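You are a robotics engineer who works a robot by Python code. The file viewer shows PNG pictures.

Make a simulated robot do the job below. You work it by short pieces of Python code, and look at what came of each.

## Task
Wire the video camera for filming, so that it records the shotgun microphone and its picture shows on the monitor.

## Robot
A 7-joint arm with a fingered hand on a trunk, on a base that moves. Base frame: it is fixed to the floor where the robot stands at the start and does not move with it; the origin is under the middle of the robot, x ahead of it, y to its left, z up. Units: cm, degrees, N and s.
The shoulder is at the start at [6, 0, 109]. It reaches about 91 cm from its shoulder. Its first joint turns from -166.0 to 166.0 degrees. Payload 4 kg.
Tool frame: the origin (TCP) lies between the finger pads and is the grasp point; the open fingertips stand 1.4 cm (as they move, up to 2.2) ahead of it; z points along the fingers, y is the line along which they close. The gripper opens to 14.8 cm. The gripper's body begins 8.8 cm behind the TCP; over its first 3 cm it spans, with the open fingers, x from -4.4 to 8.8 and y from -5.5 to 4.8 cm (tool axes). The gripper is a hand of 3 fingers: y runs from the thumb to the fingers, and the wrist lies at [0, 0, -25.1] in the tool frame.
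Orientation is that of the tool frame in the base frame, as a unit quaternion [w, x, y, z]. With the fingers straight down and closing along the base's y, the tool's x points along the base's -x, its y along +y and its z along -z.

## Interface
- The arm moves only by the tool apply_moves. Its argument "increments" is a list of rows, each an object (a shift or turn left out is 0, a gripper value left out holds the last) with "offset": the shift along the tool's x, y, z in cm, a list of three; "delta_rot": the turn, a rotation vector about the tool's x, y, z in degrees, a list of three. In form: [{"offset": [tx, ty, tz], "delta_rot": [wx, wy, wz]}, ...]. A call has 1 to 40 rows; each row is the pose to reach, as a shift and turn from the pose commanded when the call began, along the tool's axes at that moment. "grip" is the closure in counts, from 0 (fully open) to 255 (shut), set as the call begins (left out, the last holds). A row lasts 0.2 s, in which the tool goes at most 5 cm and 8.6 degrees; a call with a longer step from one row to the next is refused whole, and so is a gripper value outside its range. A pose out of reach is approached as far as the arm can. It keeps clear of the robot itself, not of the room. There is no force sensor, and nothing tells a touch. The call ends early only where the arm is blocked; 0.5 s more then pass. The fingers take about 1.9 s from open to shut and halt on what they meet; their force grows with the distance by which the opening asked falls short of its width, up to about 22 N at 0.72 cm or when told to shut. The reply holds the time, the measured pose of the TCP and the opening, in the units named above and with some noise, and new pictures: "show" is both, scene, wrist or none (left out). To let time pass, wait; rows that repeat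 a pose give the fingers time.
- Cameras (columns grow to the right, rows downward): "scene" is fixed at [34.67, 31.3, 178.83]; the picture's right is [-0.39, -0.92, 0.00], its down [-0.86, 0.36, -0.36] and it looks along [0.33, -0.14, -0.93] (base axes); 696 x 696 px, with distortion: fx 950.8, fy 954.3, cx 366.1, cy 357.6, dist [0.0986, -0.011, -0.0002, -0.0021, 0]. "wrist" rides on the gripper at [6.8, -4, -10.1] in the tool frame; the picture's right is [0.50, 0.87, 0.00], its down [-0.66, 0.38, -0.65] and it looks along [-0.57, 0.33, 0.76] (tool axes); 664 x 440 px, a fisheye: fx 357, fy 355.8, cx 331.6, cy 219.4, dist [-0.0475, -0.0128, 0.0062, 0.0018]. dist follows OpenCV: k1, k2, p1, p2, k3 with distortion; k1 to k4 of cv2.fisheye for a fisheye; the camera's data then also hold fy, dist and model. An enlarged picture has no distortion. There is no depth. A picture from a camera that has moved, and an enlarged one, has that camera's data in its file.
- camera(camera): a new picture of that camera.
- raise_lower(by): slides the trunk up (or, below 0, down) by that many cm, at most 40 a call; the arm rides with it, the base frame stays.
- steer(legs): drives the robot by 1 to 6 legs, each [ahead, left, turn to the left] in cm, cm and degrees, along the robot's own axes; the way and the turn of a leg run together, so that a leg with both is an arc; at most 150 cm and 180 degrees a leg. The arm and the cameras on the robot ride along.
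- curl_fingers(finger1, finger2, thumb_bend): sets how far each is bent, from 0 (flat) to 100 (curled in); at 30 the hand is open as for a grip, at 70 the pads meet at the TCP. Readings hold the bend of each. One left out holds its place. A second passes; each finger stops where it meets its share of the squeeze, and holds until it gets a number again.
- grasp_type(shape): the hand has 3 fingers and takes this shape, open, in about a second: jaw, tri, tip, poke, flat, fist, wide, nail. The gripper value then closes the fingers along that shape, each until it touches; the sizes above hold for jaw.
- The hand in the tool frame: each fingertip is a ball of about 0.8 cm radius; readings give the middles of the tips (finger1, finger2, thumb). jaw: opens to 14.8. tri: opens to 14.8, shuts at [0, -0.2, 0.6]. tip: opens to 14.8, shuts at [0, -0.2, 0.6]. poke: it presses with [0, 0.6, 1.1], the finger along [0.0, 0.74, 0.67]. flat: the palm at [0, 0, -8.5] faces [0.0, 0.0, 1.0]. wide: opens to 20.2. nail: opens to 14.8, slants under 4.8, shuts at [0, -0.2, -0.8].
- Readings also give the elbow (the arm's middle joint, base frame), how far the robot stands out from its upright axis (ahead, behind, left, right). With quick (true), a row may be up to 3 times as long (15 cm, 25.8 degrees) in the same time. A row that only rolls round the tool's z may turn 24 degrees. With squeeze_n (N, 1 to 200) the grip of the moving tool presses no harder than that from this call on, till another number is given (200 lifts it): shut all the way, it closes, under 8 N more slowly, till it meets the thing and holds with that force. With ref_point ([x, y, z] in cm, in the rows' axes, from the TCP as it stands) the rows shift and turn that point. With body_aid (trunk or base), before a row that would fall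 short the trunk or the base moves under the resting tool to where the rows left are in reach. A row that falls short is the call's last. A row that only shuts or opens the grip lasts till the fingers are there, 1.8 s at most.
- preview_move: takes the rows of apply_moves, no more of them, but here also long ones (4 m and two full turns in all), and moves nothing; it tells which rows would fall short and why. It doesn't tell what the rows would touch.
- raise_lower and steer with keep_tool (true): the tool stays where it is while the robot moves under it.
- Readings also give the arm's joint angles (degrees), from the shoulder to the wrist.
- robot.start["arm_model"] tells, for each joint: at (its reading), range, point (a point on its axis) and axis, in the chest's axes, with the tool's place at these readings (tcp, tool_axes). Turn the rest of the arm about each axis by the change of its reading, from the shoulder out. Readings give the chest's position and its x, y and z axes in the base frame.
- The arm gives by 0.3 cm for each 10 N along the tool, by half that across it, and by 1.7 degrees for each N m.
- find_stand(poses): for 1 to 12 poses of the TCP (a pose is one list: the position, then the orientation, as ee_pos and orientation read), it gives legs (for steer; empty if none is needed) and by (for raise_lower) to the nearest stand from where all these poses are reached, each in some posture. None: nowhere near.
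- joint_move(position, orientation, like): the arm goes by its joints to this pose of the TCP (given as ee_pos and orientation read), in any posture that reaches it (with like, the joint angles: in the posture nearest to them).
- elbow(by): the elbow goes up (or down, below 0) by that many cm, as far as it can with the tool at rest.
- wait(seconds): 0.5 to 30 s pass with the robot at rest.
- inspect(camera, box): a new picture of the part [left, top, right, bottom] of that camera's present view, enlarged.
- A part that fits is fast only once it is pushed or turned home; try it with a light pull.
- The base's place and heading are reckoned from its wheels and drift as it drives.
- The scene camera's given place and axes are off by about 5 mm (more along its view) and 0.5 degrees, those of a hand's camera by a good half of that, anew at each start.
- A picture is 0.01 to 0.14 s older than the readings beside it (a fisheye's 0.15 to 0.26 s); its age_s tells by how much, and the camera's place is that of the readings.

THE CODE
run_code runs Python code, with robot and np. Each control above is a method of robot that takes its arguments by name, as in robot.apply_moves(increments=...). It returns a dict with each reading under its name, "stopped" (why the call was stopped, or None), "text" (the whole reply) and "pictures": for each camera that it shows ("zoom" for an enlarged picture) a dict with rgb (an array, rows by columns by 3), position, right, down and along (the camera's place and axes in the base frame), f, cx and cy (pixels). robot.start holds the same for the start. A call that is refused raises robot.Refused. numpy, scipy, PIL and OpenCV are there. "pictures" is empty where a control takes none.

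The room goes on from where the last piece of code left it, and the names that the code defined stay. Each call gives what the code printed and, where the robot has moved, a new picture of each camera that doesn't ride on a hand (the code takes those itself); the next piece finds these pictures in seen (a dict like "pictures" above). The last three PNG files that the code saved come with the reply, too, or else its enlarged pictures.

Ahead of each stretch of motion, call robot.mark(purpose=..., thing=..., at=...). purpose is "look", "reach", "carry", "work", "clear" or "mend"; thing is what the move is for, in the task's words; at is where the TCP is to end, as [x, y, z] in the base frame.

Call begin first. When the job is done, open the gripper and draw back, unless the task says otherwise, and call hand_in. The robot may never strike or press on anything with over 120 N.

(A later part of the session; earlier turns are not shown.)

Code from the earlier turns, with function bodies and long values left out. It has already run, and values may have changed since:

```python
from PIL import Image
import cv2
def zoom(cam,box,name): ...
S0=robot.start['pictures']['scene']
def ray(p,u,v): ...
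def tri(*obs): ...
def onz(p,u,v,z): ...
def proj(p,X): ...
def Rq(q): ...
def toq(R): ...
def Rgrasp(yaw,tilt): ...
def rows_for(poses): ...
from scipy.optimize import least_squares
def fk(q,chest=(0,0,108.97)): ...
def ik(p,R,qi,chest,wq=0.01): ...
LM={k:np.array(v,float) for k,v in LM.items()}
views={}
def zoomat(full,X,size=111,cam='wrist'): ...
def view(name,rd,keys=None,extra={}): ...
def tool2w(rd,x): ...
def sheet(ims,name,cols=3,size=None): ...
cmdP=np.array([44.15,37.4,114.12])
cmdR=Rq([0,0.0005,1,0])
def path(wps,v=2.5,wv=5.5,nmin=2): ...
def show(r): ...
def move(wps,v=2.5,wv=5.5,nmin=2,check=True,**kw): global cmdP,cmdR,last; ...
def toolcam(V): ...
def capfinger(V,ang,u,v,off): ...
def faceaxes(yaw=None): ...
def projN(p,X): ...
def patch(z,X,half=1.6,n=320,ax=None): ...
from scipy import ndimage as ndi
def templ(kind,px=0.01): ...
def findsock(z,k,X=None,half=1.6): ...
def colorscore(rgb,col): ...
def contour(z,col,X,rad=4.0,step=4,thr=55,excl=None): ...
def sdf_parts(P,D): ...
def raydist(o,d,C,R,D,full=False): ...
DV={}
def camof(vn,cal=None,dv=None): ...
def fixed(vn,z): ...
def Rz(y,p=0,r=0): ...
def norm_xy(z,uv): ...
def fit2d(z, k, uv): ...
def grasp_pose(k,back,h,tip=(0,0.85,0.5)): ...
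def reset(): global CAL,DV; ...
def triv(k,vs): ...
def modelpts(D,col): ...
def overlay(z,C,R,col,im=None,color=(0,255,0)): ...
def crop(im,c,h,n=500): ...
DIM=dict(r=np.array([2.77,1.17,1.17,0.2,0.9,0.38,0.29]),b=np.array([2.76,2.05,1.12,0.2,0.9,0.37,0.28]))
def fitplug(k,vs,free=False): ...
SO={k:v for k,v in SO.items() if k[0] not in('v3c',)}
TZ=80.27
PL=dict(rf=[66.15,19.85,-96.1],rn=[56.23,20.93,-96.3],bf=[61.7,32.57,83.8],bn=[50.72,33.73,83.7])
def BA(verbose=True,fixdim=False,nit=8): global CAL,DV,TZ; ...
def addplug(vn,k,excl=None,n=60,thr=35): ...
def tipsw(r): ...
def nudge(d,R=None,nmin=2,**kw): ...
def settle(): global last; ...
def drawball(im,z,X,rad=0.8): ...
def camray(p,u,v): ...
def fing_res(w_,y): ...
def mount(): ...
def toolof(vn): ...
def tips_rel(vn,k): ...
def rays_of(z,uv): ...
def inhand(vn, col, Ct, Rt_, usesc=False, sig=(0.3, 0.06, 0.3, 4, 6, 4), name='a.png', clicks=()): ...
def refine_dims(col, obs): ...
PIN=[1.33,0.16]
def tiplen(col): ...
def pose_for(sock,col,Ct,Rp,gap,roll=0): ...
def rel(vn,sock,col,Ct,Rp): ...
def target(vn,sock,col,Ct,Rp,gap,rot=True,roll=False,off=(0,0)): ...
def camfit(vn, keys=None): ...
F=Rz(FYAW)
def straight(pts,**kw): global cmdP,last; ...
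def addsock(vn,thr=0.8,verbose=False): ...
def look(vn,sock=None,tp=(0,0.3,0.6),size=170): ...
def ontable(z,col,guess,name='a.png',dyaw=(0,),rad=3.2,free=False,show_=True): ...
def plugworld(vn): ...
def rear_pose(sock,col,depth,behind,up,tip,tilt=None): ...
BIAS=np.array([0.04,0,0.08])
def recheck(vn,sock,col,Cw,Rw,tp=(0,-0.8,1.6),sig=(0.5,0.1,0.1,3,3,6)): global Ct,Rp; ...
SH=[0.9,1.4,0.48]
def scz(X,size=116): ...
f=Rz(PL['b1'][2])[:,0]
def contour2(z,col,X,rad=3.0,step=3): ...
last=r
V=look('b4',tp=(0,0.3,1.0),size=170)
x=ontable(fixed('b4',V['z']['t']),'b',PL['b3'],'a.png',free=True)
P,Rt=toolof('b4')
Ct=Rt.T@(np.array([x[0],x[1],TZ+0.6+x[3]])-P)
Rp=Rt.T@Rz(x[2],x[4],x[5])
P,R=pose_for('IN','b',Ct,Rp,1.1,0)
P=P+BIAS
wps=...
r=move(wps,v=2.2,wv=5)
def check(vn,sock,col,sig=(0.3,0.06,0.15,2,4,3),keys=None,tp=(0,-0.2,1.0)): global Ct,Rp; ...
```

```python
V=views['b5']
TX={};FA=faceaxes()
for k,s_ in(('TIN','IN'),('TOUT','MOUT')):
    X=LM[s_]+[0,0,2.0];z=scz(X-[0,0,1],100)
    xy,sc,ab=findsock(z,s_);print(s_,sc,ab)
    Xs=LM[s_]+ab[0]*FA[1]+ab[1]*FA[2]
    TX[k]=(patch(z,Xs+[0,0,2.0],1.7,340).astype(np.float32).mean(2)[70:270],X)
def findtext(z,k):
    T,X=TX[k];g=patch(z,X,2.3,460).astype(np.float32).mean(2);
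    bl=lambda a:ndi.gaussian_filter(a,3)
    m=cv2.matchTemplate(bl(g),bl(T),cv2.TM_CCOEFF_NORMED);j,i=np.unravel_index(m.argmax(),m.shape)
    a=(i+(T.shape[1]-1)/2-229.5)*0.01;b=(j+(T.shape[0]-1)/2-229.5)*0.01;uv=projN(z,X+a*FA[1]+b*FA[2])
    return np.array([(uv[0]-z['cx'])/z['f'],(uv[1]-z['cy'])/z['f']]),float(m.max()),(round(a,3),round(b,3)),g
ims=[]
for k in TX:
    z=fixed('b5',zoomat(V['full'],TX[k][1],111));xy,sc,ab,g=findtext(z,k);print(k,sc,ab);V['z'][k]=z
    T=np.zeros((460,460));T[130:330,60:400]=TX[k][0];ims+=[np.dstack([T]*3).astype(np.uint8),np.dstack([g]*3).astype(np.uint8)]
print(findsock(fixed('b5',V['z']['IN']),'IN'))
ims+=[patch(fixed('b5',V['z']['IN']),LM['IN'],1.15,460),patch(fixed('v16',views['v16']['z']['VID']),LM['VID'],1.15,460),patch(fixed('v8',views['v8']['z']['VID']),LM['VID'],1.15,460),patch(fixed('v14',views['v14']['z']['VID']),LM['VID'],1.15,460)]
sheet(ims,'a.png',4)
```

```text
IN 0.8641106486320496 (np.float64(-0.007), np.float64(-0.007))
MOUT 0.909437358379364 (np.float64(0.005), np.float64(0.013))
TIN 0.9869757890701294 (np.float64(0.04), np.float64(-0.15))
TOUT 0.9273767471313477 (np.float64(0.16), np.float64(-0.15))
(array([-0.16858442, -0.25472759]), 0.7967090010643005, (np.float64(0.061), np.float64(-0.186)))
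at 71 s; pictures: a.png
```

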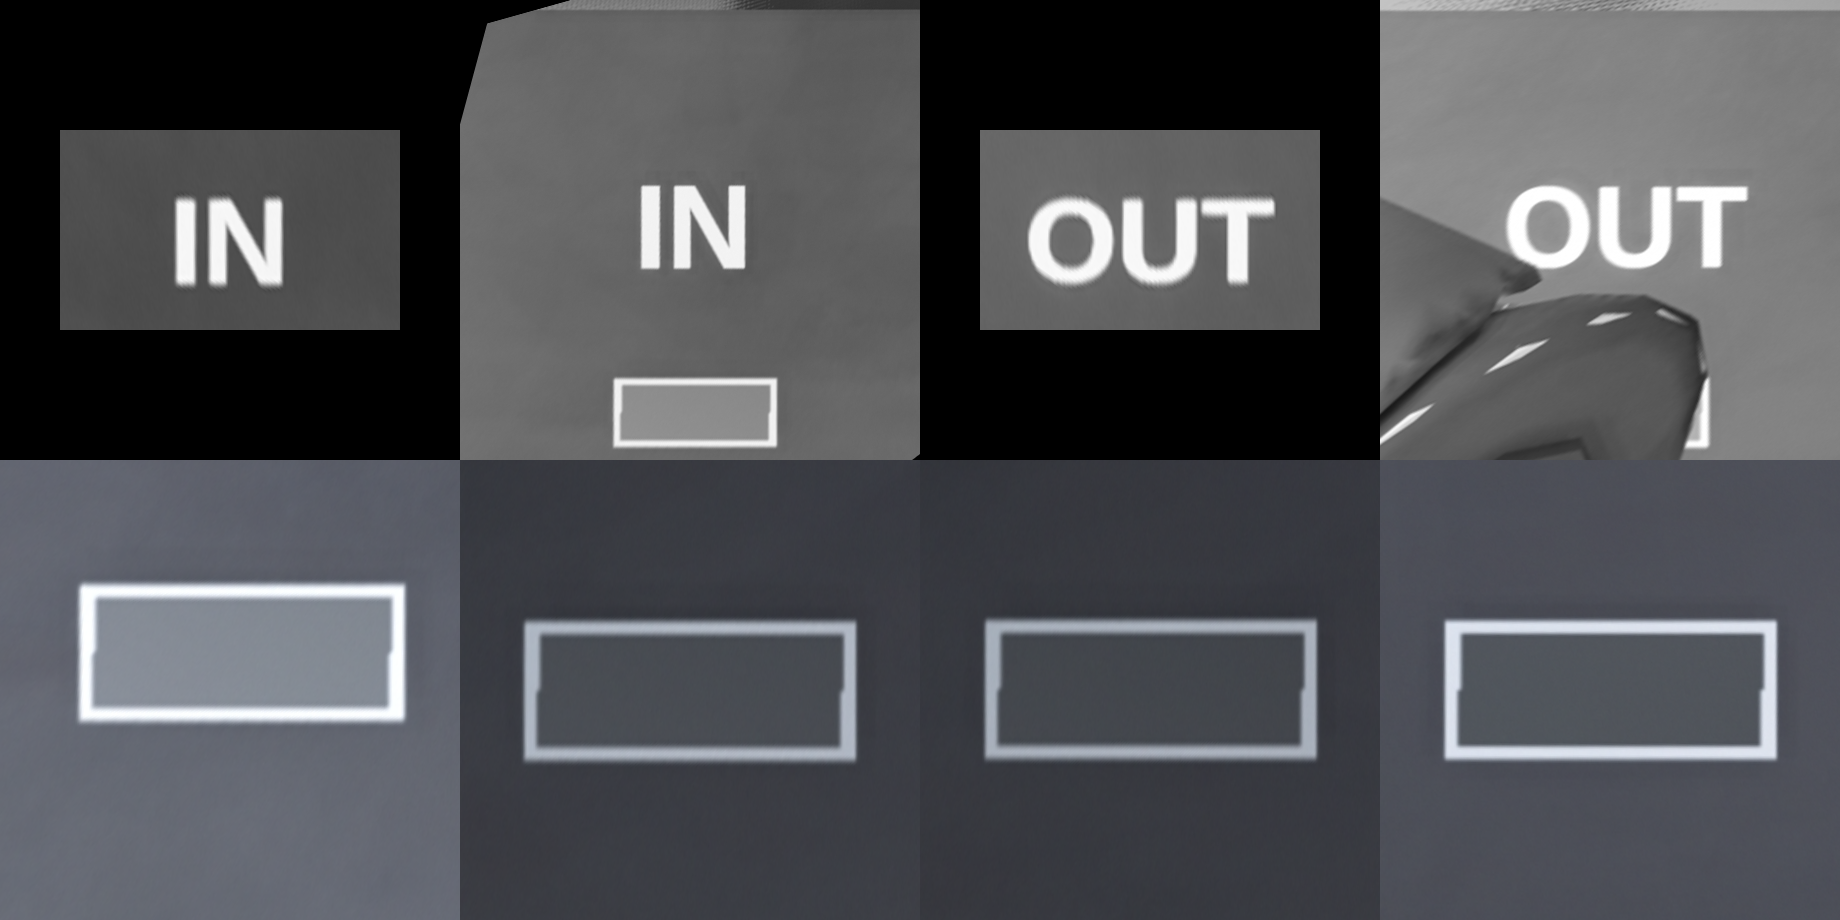

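```python
for k in TX: LM[k]=TX[k][1]
def rectfit(z,k):
    # outer edges of the slot's frame, in the face plane; returns four corner rays
    n=560;half=1.4;px=2*half/n;g=ndi.gaussian_filter(patch(z,LM[k],half,n).astype(np.float32).mean(2),1)
    xy,sc,(a,b)=findsock(z,k);s=(np.arange(n)-(n-1)/2)*px
    def edge(prof,c,sg):
        d=-sg*np.gradient(prof);w_=np.where(abs(s-c)<0.06)[0];i=w_[d[w_].argmax()];ww=np.clip(d[i-4:i+5],0,None);return (s[i-4:i+5]*ww).sum()/ww.sum(),d[i]
    px_=np.median(g[abs(s-b)<0.25],0);py=np.median(g[:,abs(s-a)<0.6],1)
    E=[edge(px_,a-0.83,-1),edge(px_,a+0.83,1),edge(py,b-0.35,-1),edge(py,b+0.35,1)]
    l,r_,t,bt=[e[0] for e in E];f,e1,e2=faceaxes();out=[]
    for sx,u in((-1,l),(1,r_)):
        for sy,v in((-1,t),(1,bt)):
            uv=projN(z,LM[k]+u*e1+v*e2);out.append((sx,sy,np.array([(uv[0]-z['cx'])/z['f'],(uv[1]-z['cy'])/z['f']])))
    return out,(r_-l,bt-t),min(e[1] for e in E),sc
for vn in('v8','v9','v10','v14','v16','v17','v19'): print(vn,np.round(rectfit(fixed(vn,views[vn]['z']['VID']),'VID')[1],3))
print(np.round(rectfit(fixed('b5',V['z']['IN']),'IN')[1],3))
```

```text
v8 [1.658 0.691]
v9 [1.66  0.699]
v10 [1.658 0.698]
v14 [1.659 0.693]
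v16 [1.66  0.694]
v17 [1.656 0.695]
v19 [1.657 0.694]
[1.627 0.681]
at 71 s; pictures: none, as the robot has not moved
```

```python
RW,RH=1.659/2,0.695/2
def camfit2(vn,verbose=True):
    V=views[vn];ob=[];f_,e1,e2=faceaxes();names=[]
    for k in('OUT','MIC','PH'):
        if (vn,k) in SO and np.linalg.norm(LM[k]-V['full']['position'])<20: ob.append((LM[k],SO[(vn,k)],0.01));names.append(k)
    for k in('VID','IN','MOUT'):
        if k in V['z'] and np.linalg.norm(LM[k]-V['full']['position'])<19:
            cs,dim,q,sc=rectfit(fixed(vn,V['z'][k]),k)
            if sc>0.7 and abs(dim[0]/dim[1]-RW/RH)<0.08: ob+=[(LM[k]+sx*RW*e1+sy*RH*e2,xy,0.005) for sx,sy,xy in cs];names.append(k)
    for k in TX:
        if k in V['z'] and np.linalg.norm(LM[k]-V['full']['position'])<19:
            xy,sc,ab,_=findtext(fixed(vn,V['z'][k]),k)
            if sc>0.88: ob.append((LM[k],xy,0.015));names.append(k)
    def f(x):
        o,R=camof(vn,None,{vn:x});out=[x/np.array([.15,.15,.15,.12,.12,.12])]
        for X,xy,sg in ob: c=R.T@(X-o);out.append((c[:2]-xy*c[2])/sg)
        return np.concatenate(out)
    s=least_squares(f,DV.get(vn,np.zeros(6)));DV[vn]=s.x
    if verbose: print('dv',s.x.round(2),'sd',np.sqrt(np.diag(np.linalg.inv(s.jac.T@s.jac)))[:3].round(2),'chi',round(2*s.cost,1),names)
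camfit2('b5',False);camfit2('b5')
print(np.round(rectfit(fixed('b5',V['z']['IN']),'IN')[1],3))
rel('b5','IN','b',Ct,Rp)
C,R=plugworld('b5');z=fixed('b5',V['z']['close']);Image.fromarray(overlay(z,C,R,'b')).save('a.png')
zs=scz(LM['IN']-[2,0,0],70);sheet([zs['rgb'],overlay(zs,C,R,'b')],'b.png',2)
```

```text
dv [-0.12 -0.06  0.01  0.05  0.03 -0.  ] sd [0.03 0.02 0.03] chi 2.7 ['IN', 'TIN', 'TOUT']
[1.656 0.695]
tip rel socket (in,left,up) [-1.197  0.067  0.   ] ypr [-0.1 -1.5  0. ] tool vs cmd [-0.14  0.06 -0.1 ]
at 71 s; pictures: a.png, b.png
```

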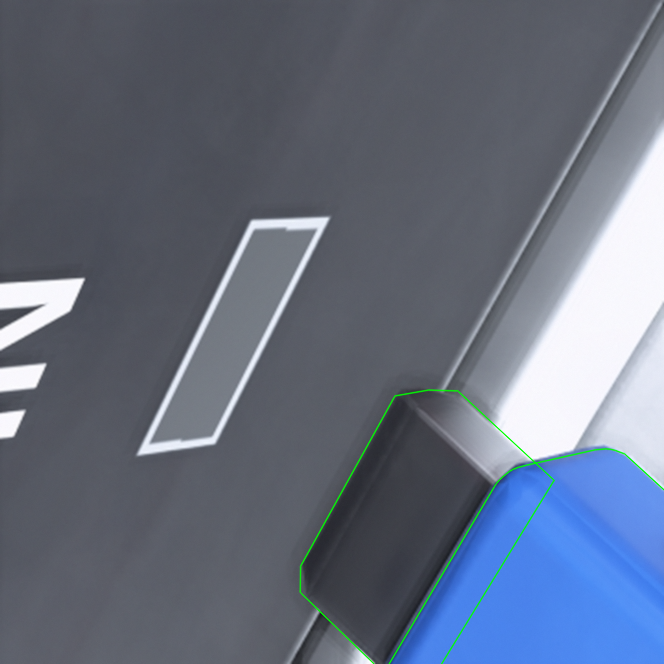

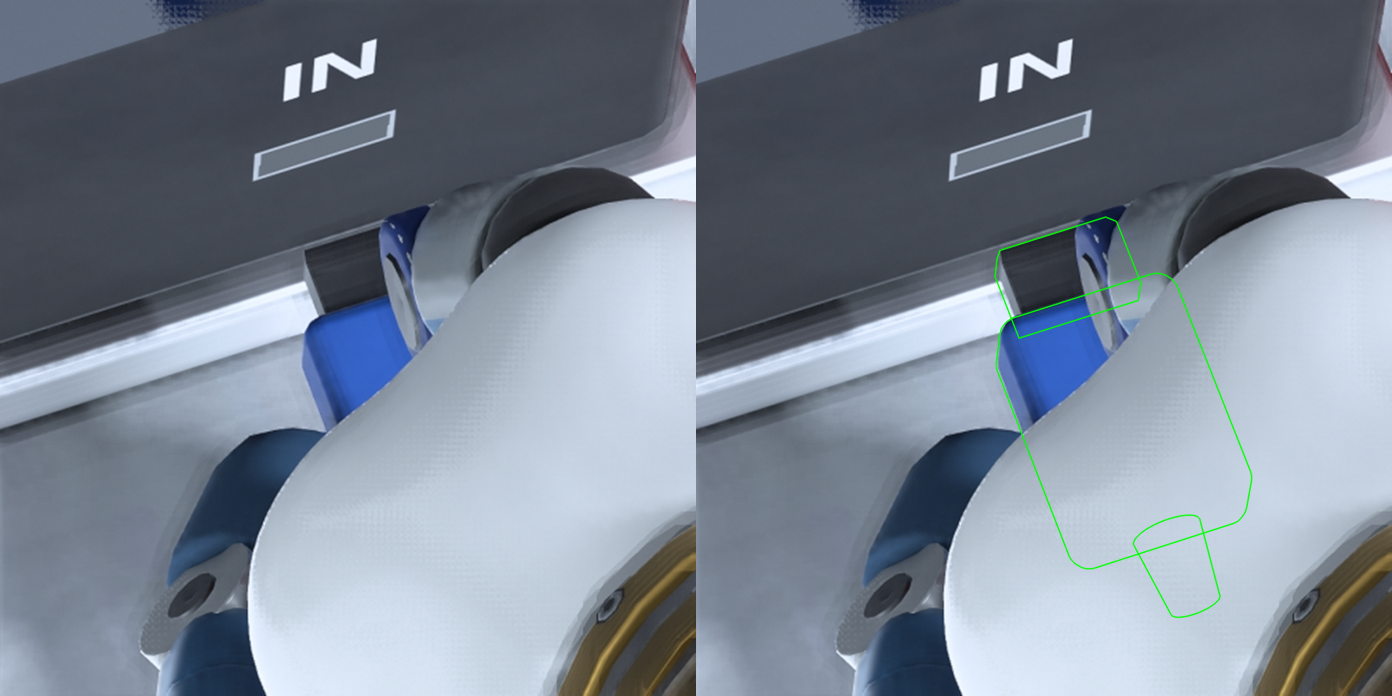

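```python
def look(vn,sock=None,tp=(0,0.3,0.6),size=170):
    V=view(vn,last,keys=[k for k in LM],extra=dict(t=(tool2w(last,tp),size)))
    if sock is not None: V['scz']=zoomat(S0,LM[sock]-[2,0,0],90,'scene')
    return V
def check(vn,sock,col,sig=(0.3,0.06,0.15,2,4,3),tp=(0,-0.2,1.0),world=None,dv0=None):
    global Ct,Rp
    V=look(vn,sock,tp=tp)
    if dv0 is not None: DV[vn]=DV[dv0].copy()
    addsock(vn);camfit2(vn,False);camfit2(vn);P,Rt=toolof(vn)
    if world is not None: Ct,Rp=Rt.T@(world[0]-P),Rt.T@world[1]
    Ct,Rp=inhand(vn,col,Ct,Rp,False,sig=sig)
    T=P+np.array(last['fingertips'][:2])@Rt.T;C,R=plugworld(vn);print('in hand',Ct.round(2),'tips rel rear face',((T-C)@F+[DIM[col][0]/2,0,0]).round(2).tolist())
    e,a=rel(vn,sock,col,Ct,Rp);print('gap to face',round((PIN[0] if col=='r' else SH[0])-e[0],2))
    z=zoomat(V['full'],LM[sock]-[0.5,0,0],80);V['z']['close']=z
    zs=scz(LM[sock]-[1.2,0,0],60);sheet([z['rgb'],overlay(zs,C,R,col)[:664,:664]],'b.png',2);return e,a
P,R=target('b5','IN','b',Ct,Rp,0.12,roll=True);print(P-cmdP)
robot.mark(purpose='work',thing='blue plug into monitor IN',at=[float(v) for v in P+F@[1,0,0]])
r=move([(P,R)],v=0.5)
settle();check('b6','IN','b',sig=(0.1,0.04,0.1,2,3,3),dv0='b5')
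```

```text
[ 1.1011005  -0.1437919   0.08060381]
{'time': 72.4, 'ee_pos': [71.88, 10.06, 85.4], 'orientation': [0.209, -0.646, 0.696, -0.233], 'gripper_width': 3.8, 'bend': [65.0, 65.0, 100.0], 'fingertips': [[1.56, 0.52, 0.65], [-1.52, 0.5, 0.73], [-0.02, 2.82, -3.8]], 'joint angles': [36.8, 57.7, 56.3, 112.8, -116.0, 43.4, -83.3], 'stopped': None, 'chest position': [8.77, 6.86, 108.77]}
err pos [-0.04  0.02 -0.09] rot(world) [-0.01 -0.09 -0.17]
{'time': 72.9, 'ee_pos': [71.88, 10.05, 85.42], 'orientation': [0.209, -0.646, 0.696, -0.232], 'gripper_width': 3.83, 'bend': [65.0, 65.0, 100.0], 'fingertips': [[1.56, 0.52, 0.65], [-1.52, 0.5, 0.73], [-0.02, 2.82, -3.8]], 'joint angles': [36.8, 57.7, 56.4, 112.8, -116.1, 43.4, -83.3], 'stopped': None, 'chest position': [8.77, 6.85, 108.77]}
err pos [-0.04  0.01 -0.07] rot(world) [ 0.07 -0.01 -0.15]
dv [ 0.06 -0.08 -0.01 -0.01 -0.01 -0.01] sd [0.08 0.08 0.11] chi 0.4 ['TIN']
delta [ 0.01  0.01 -0.01 -0.16 -0.28  0.02] sd [0.02 0.02 0.04 0.78 1.38 1.85] world ypr [-4.  -0.3 -0. ] C [72.52  9.98 84.23]
in hand [-0.05  0.14  1.43] tips rel rear face [[0.59, -1.59, 0.41], [0.71, 1.49, 0.33]]
tip rel socket (in,left,up) [-0.098 -0.096  0.064] ypr [-0.4 -0.3 -0. ] tool vs cmd [-0.14 -0.03 -0.04]
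gap to face 1.0
at 73 s; pictures: scene, w.png, a.png, b.png
```

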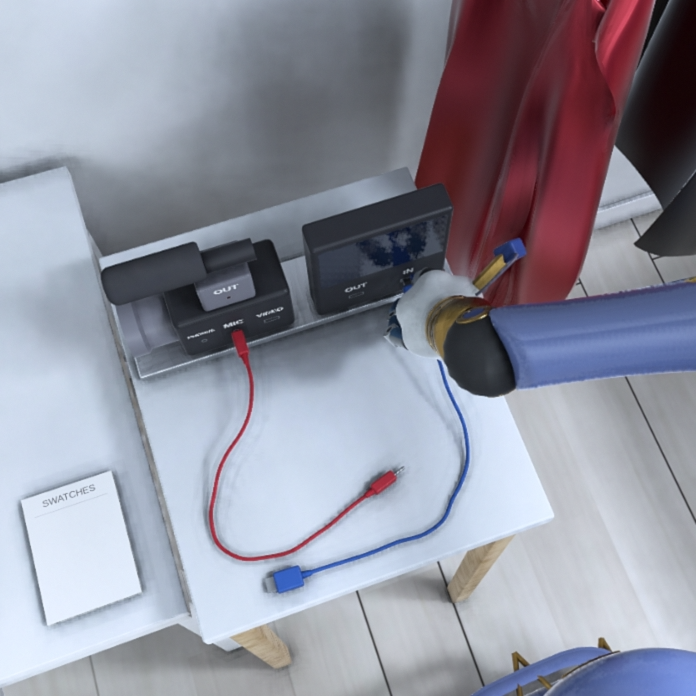

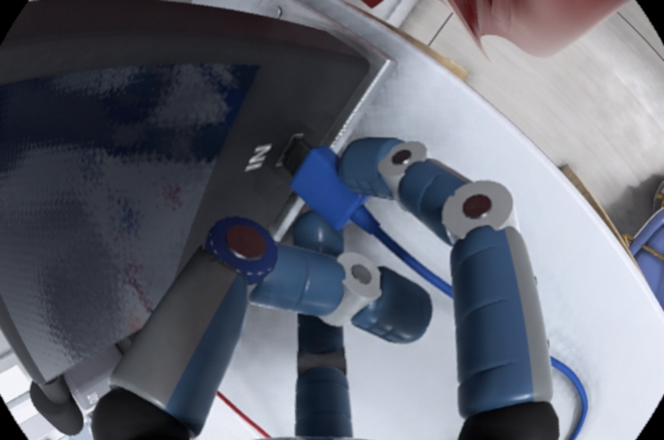

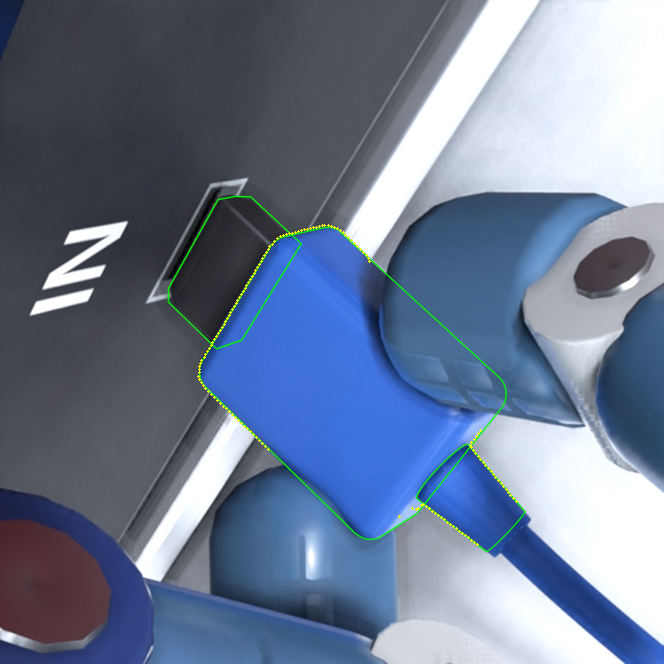

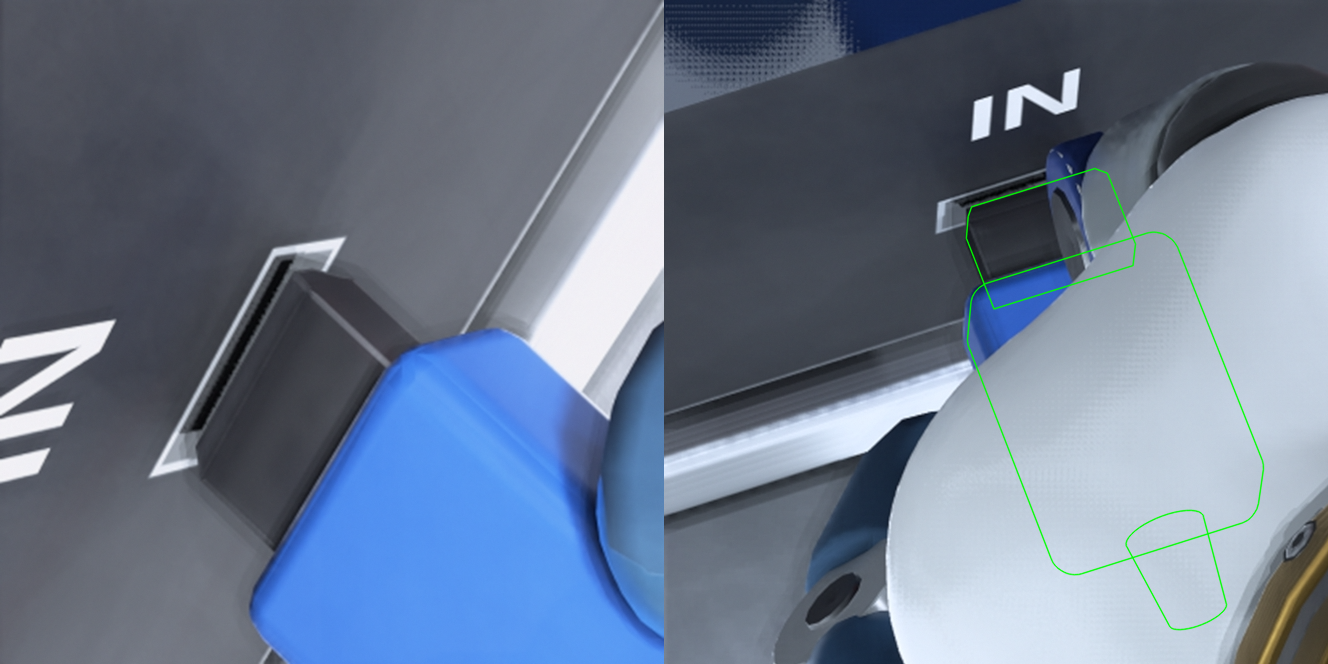

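```python
def addclicks(vn,k,cl):
    z=views[vn]['z']['close'];f_,e1,e2=faceaxes()
    views[vn]['clicks']=[(LM[k]+sx*RW*e1+sy*RH*e2,np.array([(u-z['cx'])/z['f'],(v-z['cy'])/z['f']]),0.006) for sx,sy,u,v in cl]
def joint(vn,sock,col):
    # view pose from landmarks and from the held plug as the scene camera sees it
    V=views[vn];ob=list(V.get('clicks',[]));f_,e1,e2=faceaxes()
    for k in('OUT','MIC','PH'):
        if (vn,k) in SO and np.linalg.norm(LM[k]-V['full']['position'])<20: ob.append((LM[k],SO[(vn,k)],0.01))
    for k in TX:
        if k in V['z'] and np.linalg.norm(LM[k]-V['full']['position'])<19:
            xy,sc,ab,_=findtext(fixed(vn,V['z'][k]),k)
            if sc>0.88: ob.append((LM[k],xy,0.015))
    zs=scz(LM[sock]-[1.5,0,0],70);C,R=plugworld(vn);uv=contour2(zs,col,C);mo,mR=mount()
    if len(uv):
        o,d=rays_of(zs,uv);e=raydist(o,d,C,R,DIM[col]);d=d[abs(e)<0.09]
    else: d=[]
    def f(x):
        oc,Rc=camof(vn,None,{vn:x});out=[x/np.array([.15,.15,.15,.12,.12,.12])]
        for X,xy,sg in ob: c=Rc.T@(X-oc);out.append((c[:2]-xy*c[2])/sg)
        if len(d):
            Rt=Rc@mR.T;P=oc-Rt@mo;e=raydist(o,d,P+Rt@Ct,Rt@Rp,DIM[col]);out.append(np.sign(e)*0.02*np.sqrt(np.log1p((e/0.02)**2))/0.12)
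        return np.concatenate(out)
    s=least_squares(f,DV[vn],x_scale=0.05,max_nfev=15);DV[vn]=s.x
    print('dv',s.x.round(2),'sd',np.sqrt(np.diag(np.linalg.inv(s.jac.T@s.jac)))[:3].round(2),'chi',round(2*s.cost,1),len(ob),len(d))
    C,R=plugworld(vn);Image.fromarray(overlay(zs,C,R,col)).save('c.png');return rel(vn,sock,col,Ct,Rp)
addclicks('b6','IN',[(1,-1,273,248),(1,1,347.5,237),(-1,-1,149,477.5)])
joint('b6','IN','b')
```

```text
dv [ 0.08 -0.04 -0.04  0.02 -0.03  0.02] sd [0.03 0.03 0.04] chi 4.5 4 51
tip rel socket (in,left,up) [-0.076 -0.054  0.04 ] ypr [-0.3 -0.3  0. ] tool vs cmd [-0.11  0.01 -0.06]
at 73 s; pictures: c.png
```

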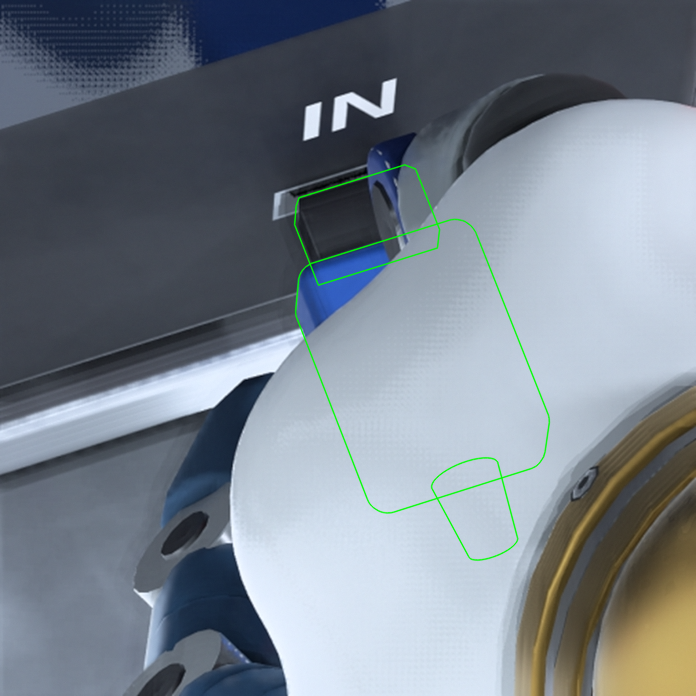

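```python
straight([(x,0.05,-0.04) for x in (0.05,0.2,0.4,0.6,0.8,1.0)])
settle();check('b7','IN','b',sig=(0.5,0.06,0.15,2,3,3),dv0='b6')
```

```text
{'time': 74.4, 'ee_pos': [72.68, 10.08, 85.33], 'orientation': [0.209, -0.647, 0.696, -0.231], 'gripper_width': 3.69, 'bend': [64.0, 65.0, 100.0], 'fingertips': [[1.59, 0.82, 0.72], [-1.64, 0.72, 0.74], [-0.02, 2.82, -3.8]], 'joint angles': [36.0, 58.1, 55.8, 110.8, -114.7, 42.8, -84.9], 'stopped': None, 'chest position': [8.66, 6.86, 108.9]}
err pos [-0.24  0.06 -0.12] rot(world) [ 0.12  0.09 -0.04]
{'time': 74.9, 'ee_pos': [72.68, 10.08, 85.34], 'orientation': [0.209, -0.647, 0.696, -0.231], 'gripper_width': 3.71, 'bend': [64.0, 65.0, 100.0], 'fingertips': [[1.59, 0.82, 0.72], [-1.6, 0.86, 0.72], [-0.02, 2.82, -3.8]], 'joint angles': [36.0, 58.1, 55.8, 110.9, -114.7, 42.8, -84.9], 'stopped': None, 'chest position': [8.66, 6.86, 108.9]}
err pos [-0.24  0.06 -0.11] rot(world) [ 0.12  0.09 -0.04]
code65:8: RuntimeWarning: invalid value encountered in scalar divide
  d=-sg*np.gradient(prof);w_=np.where(abs(s-c)<0.06)[0];i=w_[d[w_].argmax()];ww=np.clip(d[i-4:i+5],0,None);return (s[i-4:i+5]*ww).sum()/ww.sum(),d[i]
dv [-0.08  0.08  0.01  0.01  0.01  0.01] sd [0.07 0.08 0.11] chi 0.6 ['TIN']
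delta [-0.3  -0.02 -0.15 -0.76 -2.58  0.38] sd [0.02 0.03 0.05 0.77 1.38 2.08] world ypr [-4.6 -2.8  0.5] C [73.03 10.1  83.96]
in hand [-0.03  0.46  1.37] tips rel rear face [[0.7, -1.6, 0.33], [0.71, 1.58, 0.28]]
tip rel socket (in,left,up) [ 0.404  0.027 -0.105] ypr [-1.  -2.8  0.5] tool vs cmd [-0.32  0.09 -0.11]
gap to face 0.5
at 75 s; pictures: scene, w.png, a.png, b.png
```

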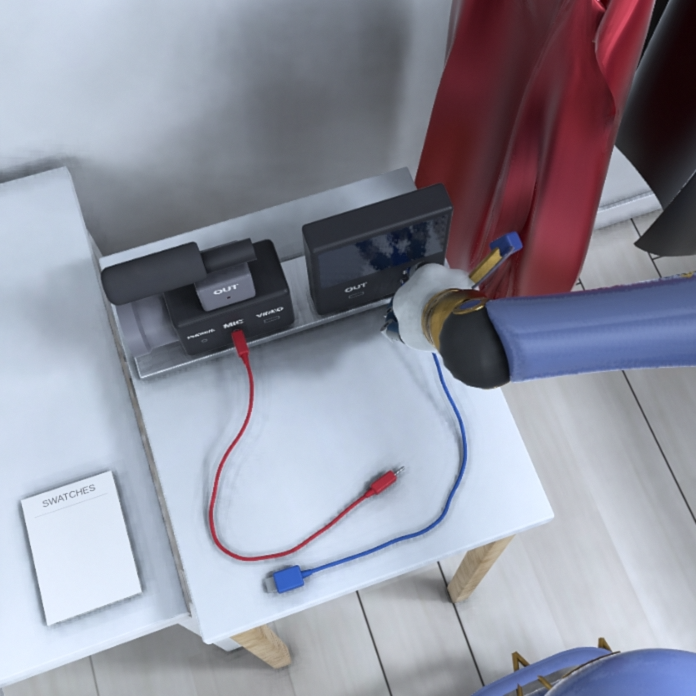

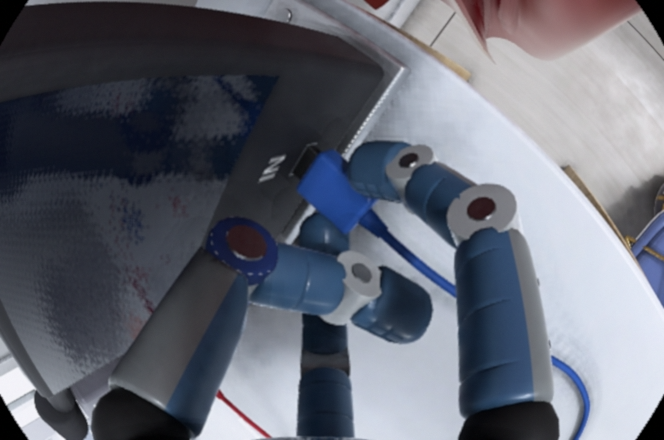

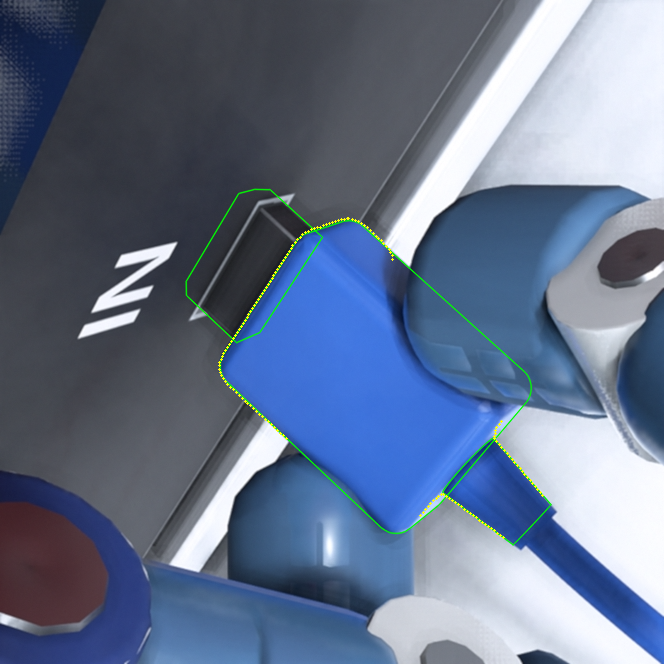

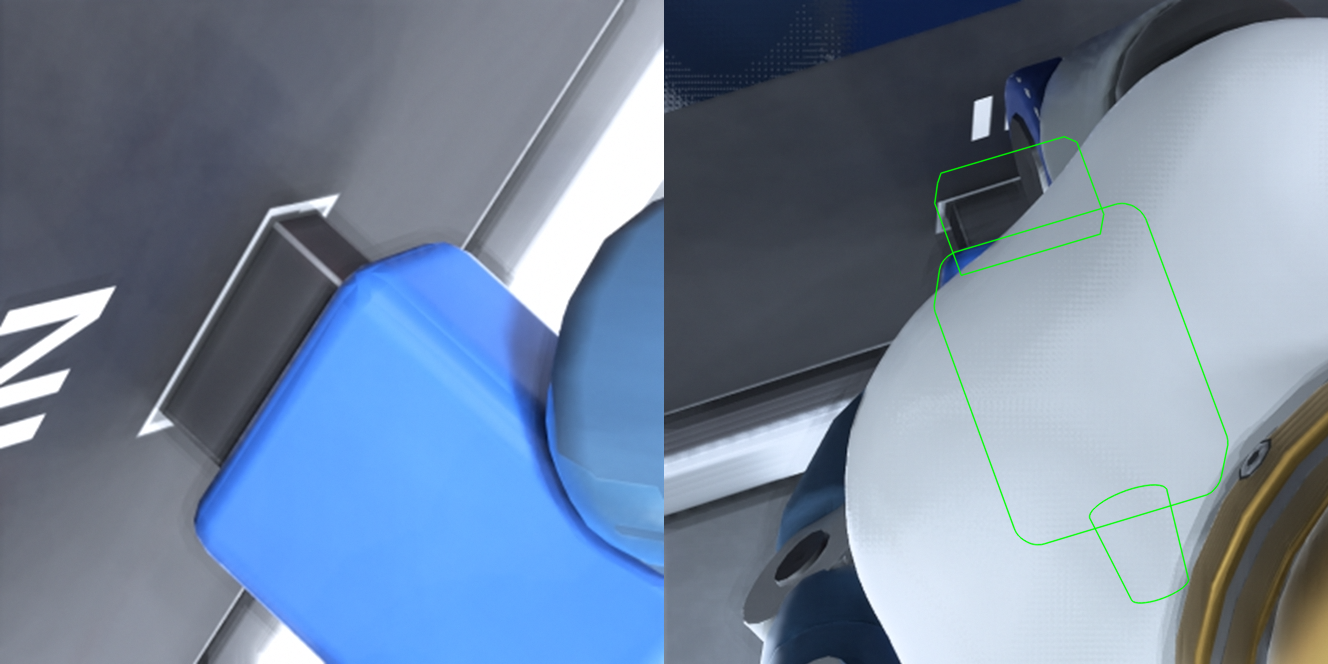

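```python
addclicks('b7','IN',[(1,-1,269,209),(1,1,340,194),(-1,-1,137,436.5)]);joint('b7','IN','b')
r=robot.curl_fingers(finger1=100,finger2=100);last=r;show(r)
straight([(x,-0.03,0.05) for x in (0.15,0.3,0.45,0.6)])
settle();check('b8','IN','b',sig=(0.5,0.06,0.15,2,3,3),dv0='b7')
```

```text
dv [-0.12  0.05  0.07  0.04  0.    0.01] sd [0.03 0.03 0.04] chi 2.3 4 21
tip rel socket (in,left,up) [ 0.369  0.002 -0.038] ypr [-1.  -2.8  0.5] tool vs cmd [-0.36  0.07 -0.05]
{'time': 75.8, 'ee_pos': [72.65, 10.08, 85.34], 'orientation': [0.208, -0.646, 0.697, -0.232], 'gripper_width': 3.71, 'bend': [65.0, 65.0, 100.0], 'fingertips': [[1.63, 0.64, 0.74], [-1.55, 0.61, 0.58], [-0.02, 2.82, -3.8]], 'joint angles': [36.0, 58.1, 55.8, 110.9, -114.7, 42.8, -84.9], 'stopped': None, 'chest position': [8.66, 6.86, 108.9]}
err pos [-0.27  0.06 -0.11] rot(world) [ 0.02  0.09 -0.25]
{'time': 76.9, 'ee_pos': [73.19, 10.14, 85.45], 'orientation': [0.208, -0.646, 0.697, -0.232], 'gripper_width': 3.71, 'bend': [66.0, 66.0, 100.0], 'fingertips': [[1.39, 0.63, 0.58], [-1.45, 0.66, 0.57], [-0.02, 2.82, -3.8]], 'joint angles': [35.5, 58.3, 55.5, 109.5, -113.7, 42.4, -86.1], 'stopped': None, 'chest position': [8.66, 6.86, 108.9]}
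err pos [-0.33  0.18 -0.05] rot(world) [ 0.02  0.09 -0.25]
{'time': 77.4, 'ee_pos': [73.19, 10.15, 85.46], 'orientation': [0.208, -0.646, 0.697, -0.232], 'gripper_width': 3.71, 'bend': [66.0, 66.0, 100.0], 'fingertips': [[1.39, 0.63, 0.58], [-1.45, 0.66, 0.57], [-0.02, 2.82, -3.8]], 'joint angles': [35.5, 58.2, 55.5, 109.5, -113.7, 42.4, -86.1], 'stopped': None, 'chest position': [8.66, 6.86, 108.9]}
err pos [-0.33  0.19 -0.04] rot(world) [ 0.02  0.09 -0.25]
dv [-0.02 -0.01 -0.02 -0.    0.    0.  ] sd [0.07 0.08 0.12] chi 0.1 ['TIN']
delta [-0.44  0.04 -0.04 -0.32  2.38 -0.97] sd [0.01 0.03 0.05 0.83 1.42 2.24] world ypr [-4.9 -0.3 -0.6] C [73.18 10.12 84.06]
in hand [-0.07  0.85  1.16] tips rel rear face [[1.21, -1.45, 0.61], [1.21, 1.39, 0.57]]
tip rel socket (in,left,up) [ 0.556  0.038 -0.101] ypr [-1.3 -0.3 -0.6] tool vs cmd [-0.34  0.11 -0.  ]
gap to face 0.34
at 77 s; pictures: scene, w.png, a.png, b.png
```

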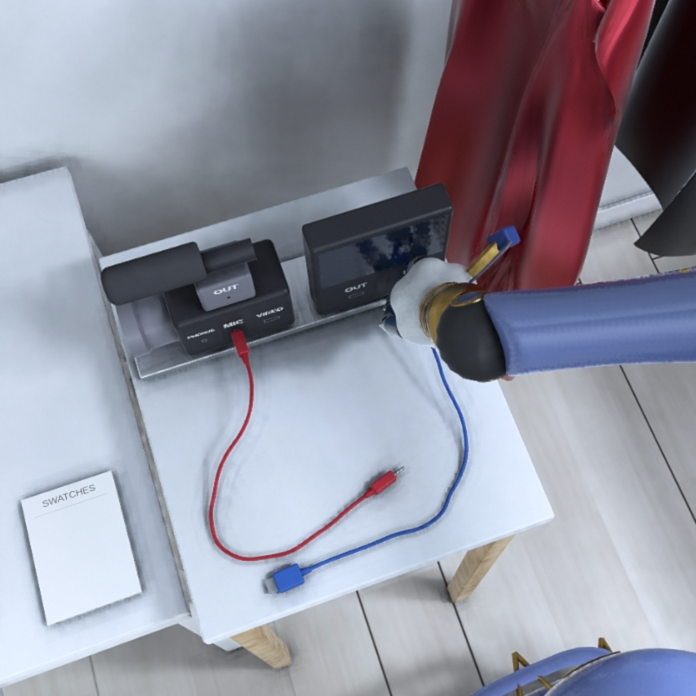

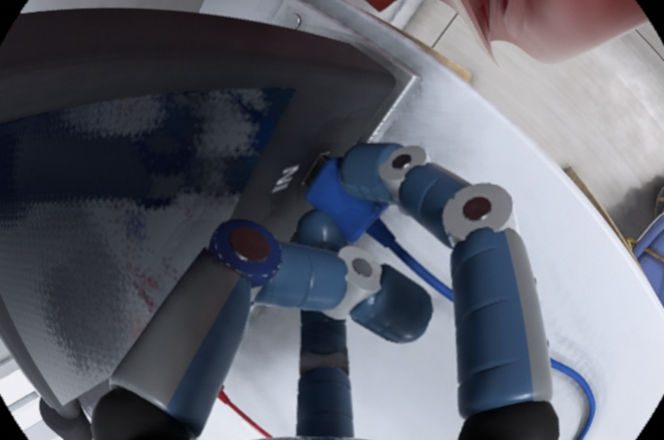

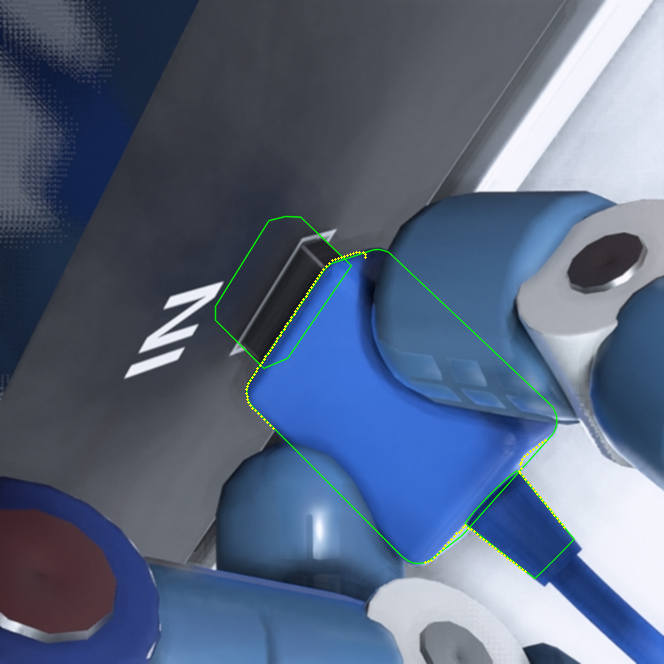

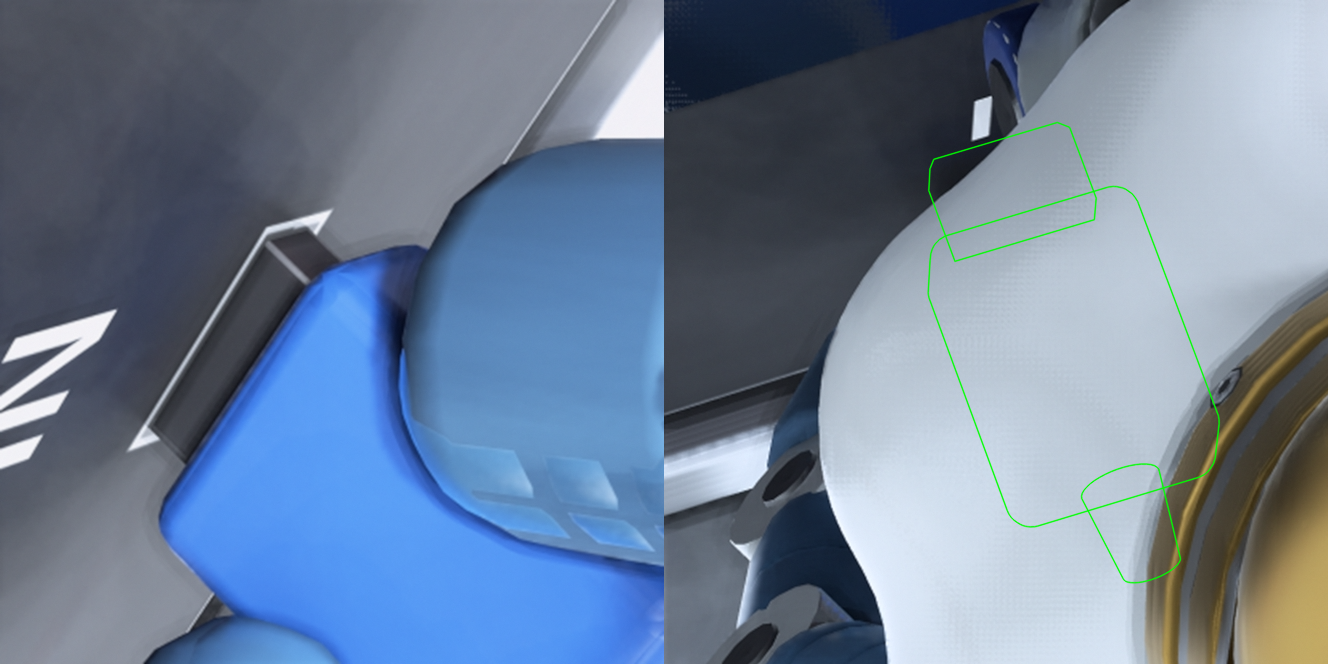

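```python
addclicks('b8','IN',[(1,-1,266,227),(1,1,333,209),(-1,-1,128,451)]);e,a=joint('b8','IN','b')
Wp=plugworld('b8')
robot.mark(purpose='work',thing='blue plug, press home in monitor IN',at=[71.5,10.2,85.2])
r=robot.curl_fingers(finger1=60,finger2=60);last=r;show(r)
BI=np.array([0.12,-0.02,0.07])
P,R=rear_pose('IN','b',e[0],1.0,0.15,(0,0.57,0.58),37);print(P+BI-cmdP)
r=move([(P+BI,R)],v=0.9)
r=robot.curl_fingers(finger1=68,finger2=68);last=r;show(r)
check('b9','IN','b',sig=(0.3,0.1,0.15,3,5,3),tp=(0,-0.8,1.6),world=Wp)
```

```text
dv [-0.03 -0.02 -0.01  0.04  0.   -0.02] sd [0.03 0.03 0.05] chi 1.7 4 0
tip rel socket (in,left,up) [ 0.551  0.042 -0.081] ypr [-1.3 -0.3 -0.5] tool vs cmd [-0.34  0.11  0.02]
{'time': 78.2, 'ee_pos': [73.51, 10.2, 85.38], 'orientation': [0.209, -0.647, 0.696, -0.231], 'gripper_width': 3.74, 'bend': [60.0, 60.0, 100.0], 'fingertips': [[2.3, 1.23, 0.66], [-2.25, 1.27, 0.47], [-0.02, 2.82, -3.8]], 'joint angles': [35.4, 58.4, 55.5, 109.2, -113.9, 42.3, -86.1], 'stopped': None, 'chest position': [8.88, 6.78, 108.83]}
err pos [-0.01  0.24 -0.12] rot(world) [ 0.12  0.09 -0.04]
[-2.5030944   0.19202847 -0.2999165 ]
{'time': 79.4, 'ee_pos': [70.94, 10.14, 85.07], 'orientation': [0.215, -0.648, 0.694, -0.23], 'gripper_width': 3.74, 'bend': [60.0, 60.0, 100.0], 'fingertips': [[2.34, 1.32, 0.6], [-2.25, 1.27, 0.47], [-0.02, 2.82, -3.8]], 'joint angles': [38.0, 58.3, 56.8, 115.1, -119.1, 43.8, -80.9], 'stopped': None, 'chest position': [8.78, 6.83, 109.08]}
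err pos [-0.08 -0.01 -0.13] rot(world) [ 0.04  0.31 -0.32]
{'time': 80.3, 'ee_pos': [70.95, 10.16, 85.06], 'orientation': [0.214, -0.648, 0.694, -0.23], 'gripper_width': 3.61, 'bend': [67.0, 67.0, 100.0], 'fingertips': [[1.05, 0.61, 0.54], [-1.08, 0.63, 0.59], [-0.02, 2.82, -3.8]], 'joint angles': [37.9, 58.2, 56.8, 115.0, -118.9, 43.8, -81.0], 'stopped': None, 'chest position': [8.79, 6.82, 109.07]}
err pos [-0.07  0.01 -0.14] rot(world) [-0.03  0.39 -0.35]
dv [-0.1  -0.04 -0.05  0.02  0.01 -0.03] sd [0.05 0.04 0.05] chi 1.2 ['TIN', 'TOUT']
delta [-0.02 -0.07  0.08  0.48  1.28  0.78] sd [0.02 0.02 0.03 0.75 1.18 1.31] world ypr [-4.4  1.   0.2] C [73.15 10.05 84.16]
in hand [-0.04 -1.27  2.12] tips rel rear face [[-1.07, -1.08, 0.16], [-1.05, 1.05, 0.1]]
tip rel socket (in,left,up) [ 0.529 -0.01  -0.053] ypr [-0.8  1.   0.2] tool vs cmd [-0.14  0.02 -0.09]
gap to face 0.37
at 80 s; pictures: scene, w.png, a.png, b.png
```

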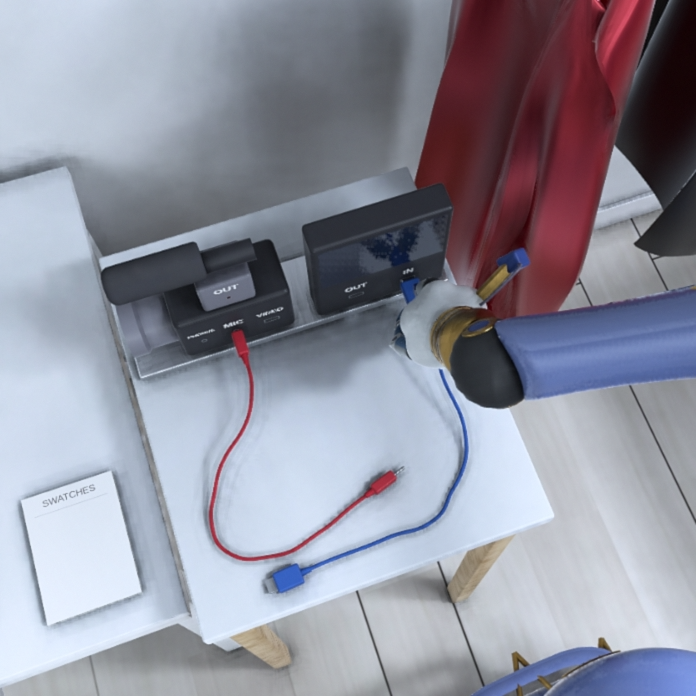

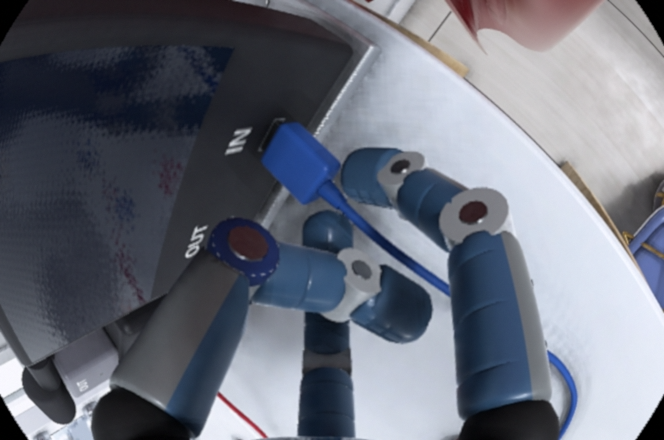

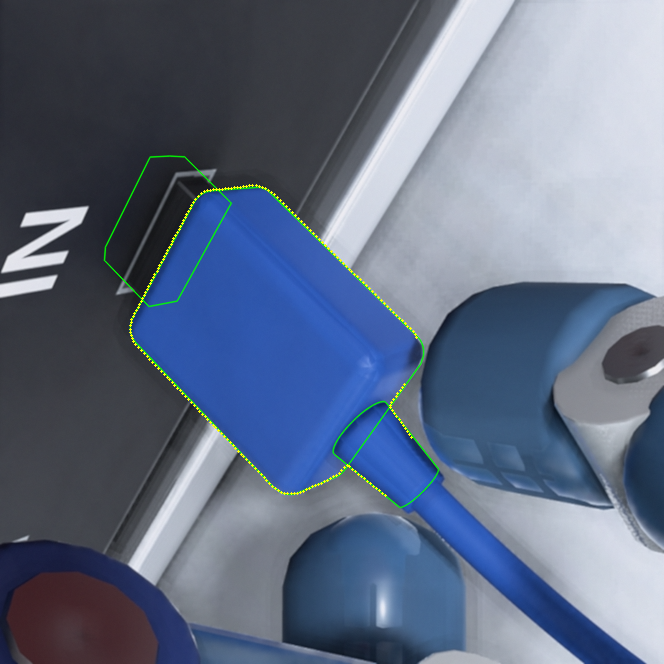

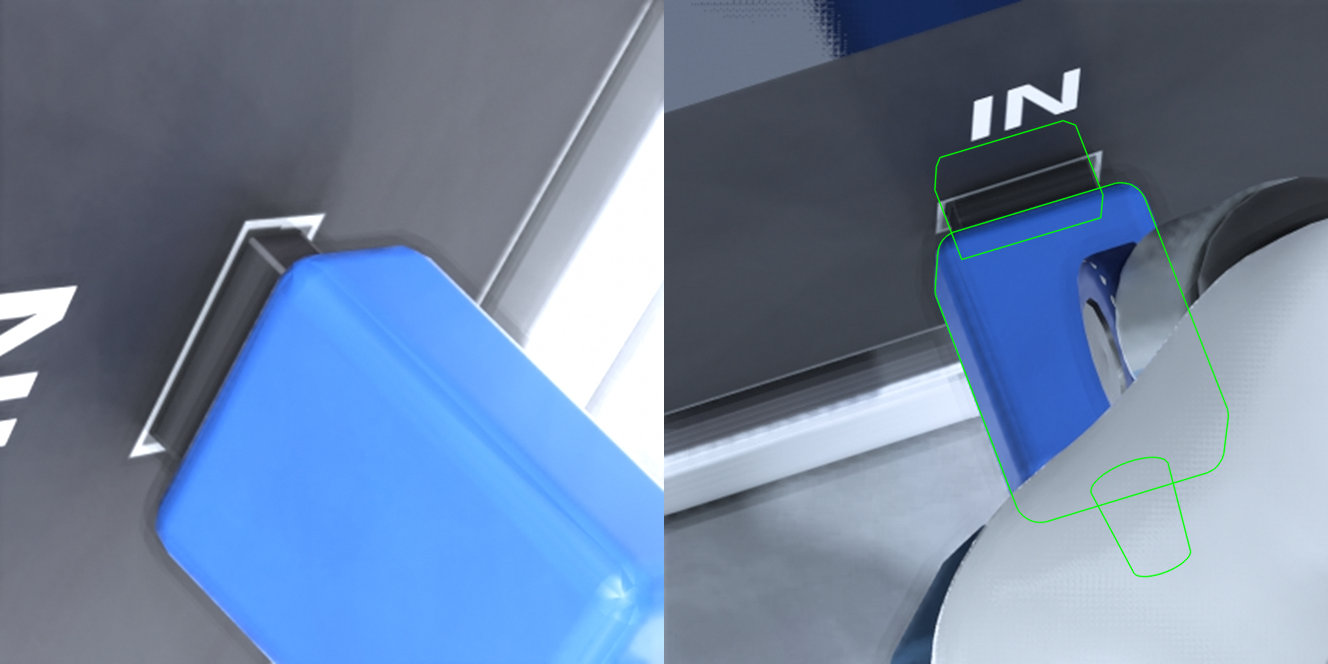

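```python
Wp=plugworld('b9')
straight([(0.3,0,0),(0.55,0,0.02),(0.8,0,0.06),(1.0,0,0.1),(1.2,0,0.14),(1.35,0,0.16)])
settle();check('b10','IN','b',sig=(0.3,0.1,0.15,3,5,3),tp=(0,-0.6,1.4),world=(Wp[0]+F@[0.2,0,0],Wp[1]))
```

```text
{'time': 81.8, 'ee_pos': [71.63, 10.2, 85.17], 'orientation': [0.213, -0.649, 0.693, -0.229], 'gripper_width': 3.61, 'bend': [67.0, 68.0, 100.0], 'fingertips': [[1.14, 0.73, 0.61], [-1.08, 0.63, 0.59], [-0.03, 2.79, -3.9]], 'joint angles': [37.0, 58.4, 56.1, 112.9, -117.1, 42.8, -83.0], 'stopped': None, 'chest position': [8.59, 6.85, 109.01]}
err pos [-0.73  0.14 -0.19] rot(world) [-0.08  0.54 -0.19]
{'time': 82.3, 'ee_pos': [71.64, 10.18, 85.18], 'orientation': [0.213, -0.649, 0.693, -0.229], 'gripper_width': 3.6, 'bend': [67.0, 68.0, 100.0], 'fingertips': [[1.14, 0.73, 0.61], [-1.03, 0.54, 0.61], [-0.03, 2.79, -3.9]], 'joint angles': [37.0, 58.4, 56.1, 112.9, -117.1, 42.8, -83.0], 'stopped': None, 'chest position': [8.6, 6.85, 109.01]}
err pos [-0.72  0.12 -0.18] rot(world) [-0.08  0.54 -0.19]
dv [-0.03  0.04  0.01  0.    0.    0.  ] sd [0.08 0.08 0.11] chi 0.1 ['TIN']
delta [ 0.11 -0.02  0.13  0.03  2.57 -0.51] sd [0.04 0.03 0.06 1.03 1.56 1.69] world ypr [-4.4  3.5 -0.3] C [73.47 10.01 84.29]
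in hand [ 0.05 -0.93  1.81] tips rel rear face [[-0.66, -1.08, -0.01], [-0.5, 1.09, 0.09]]
tip rel socket (in,left,up) [ 0.842 -0.027 -0.03 ] ypr [-0.8  3.5 -0.3] tool vs cmd [-0.7   0.12 -0.17]
gap to face 0.06
at 82 s; pictures: scene, w.png, a.png, b.png
```

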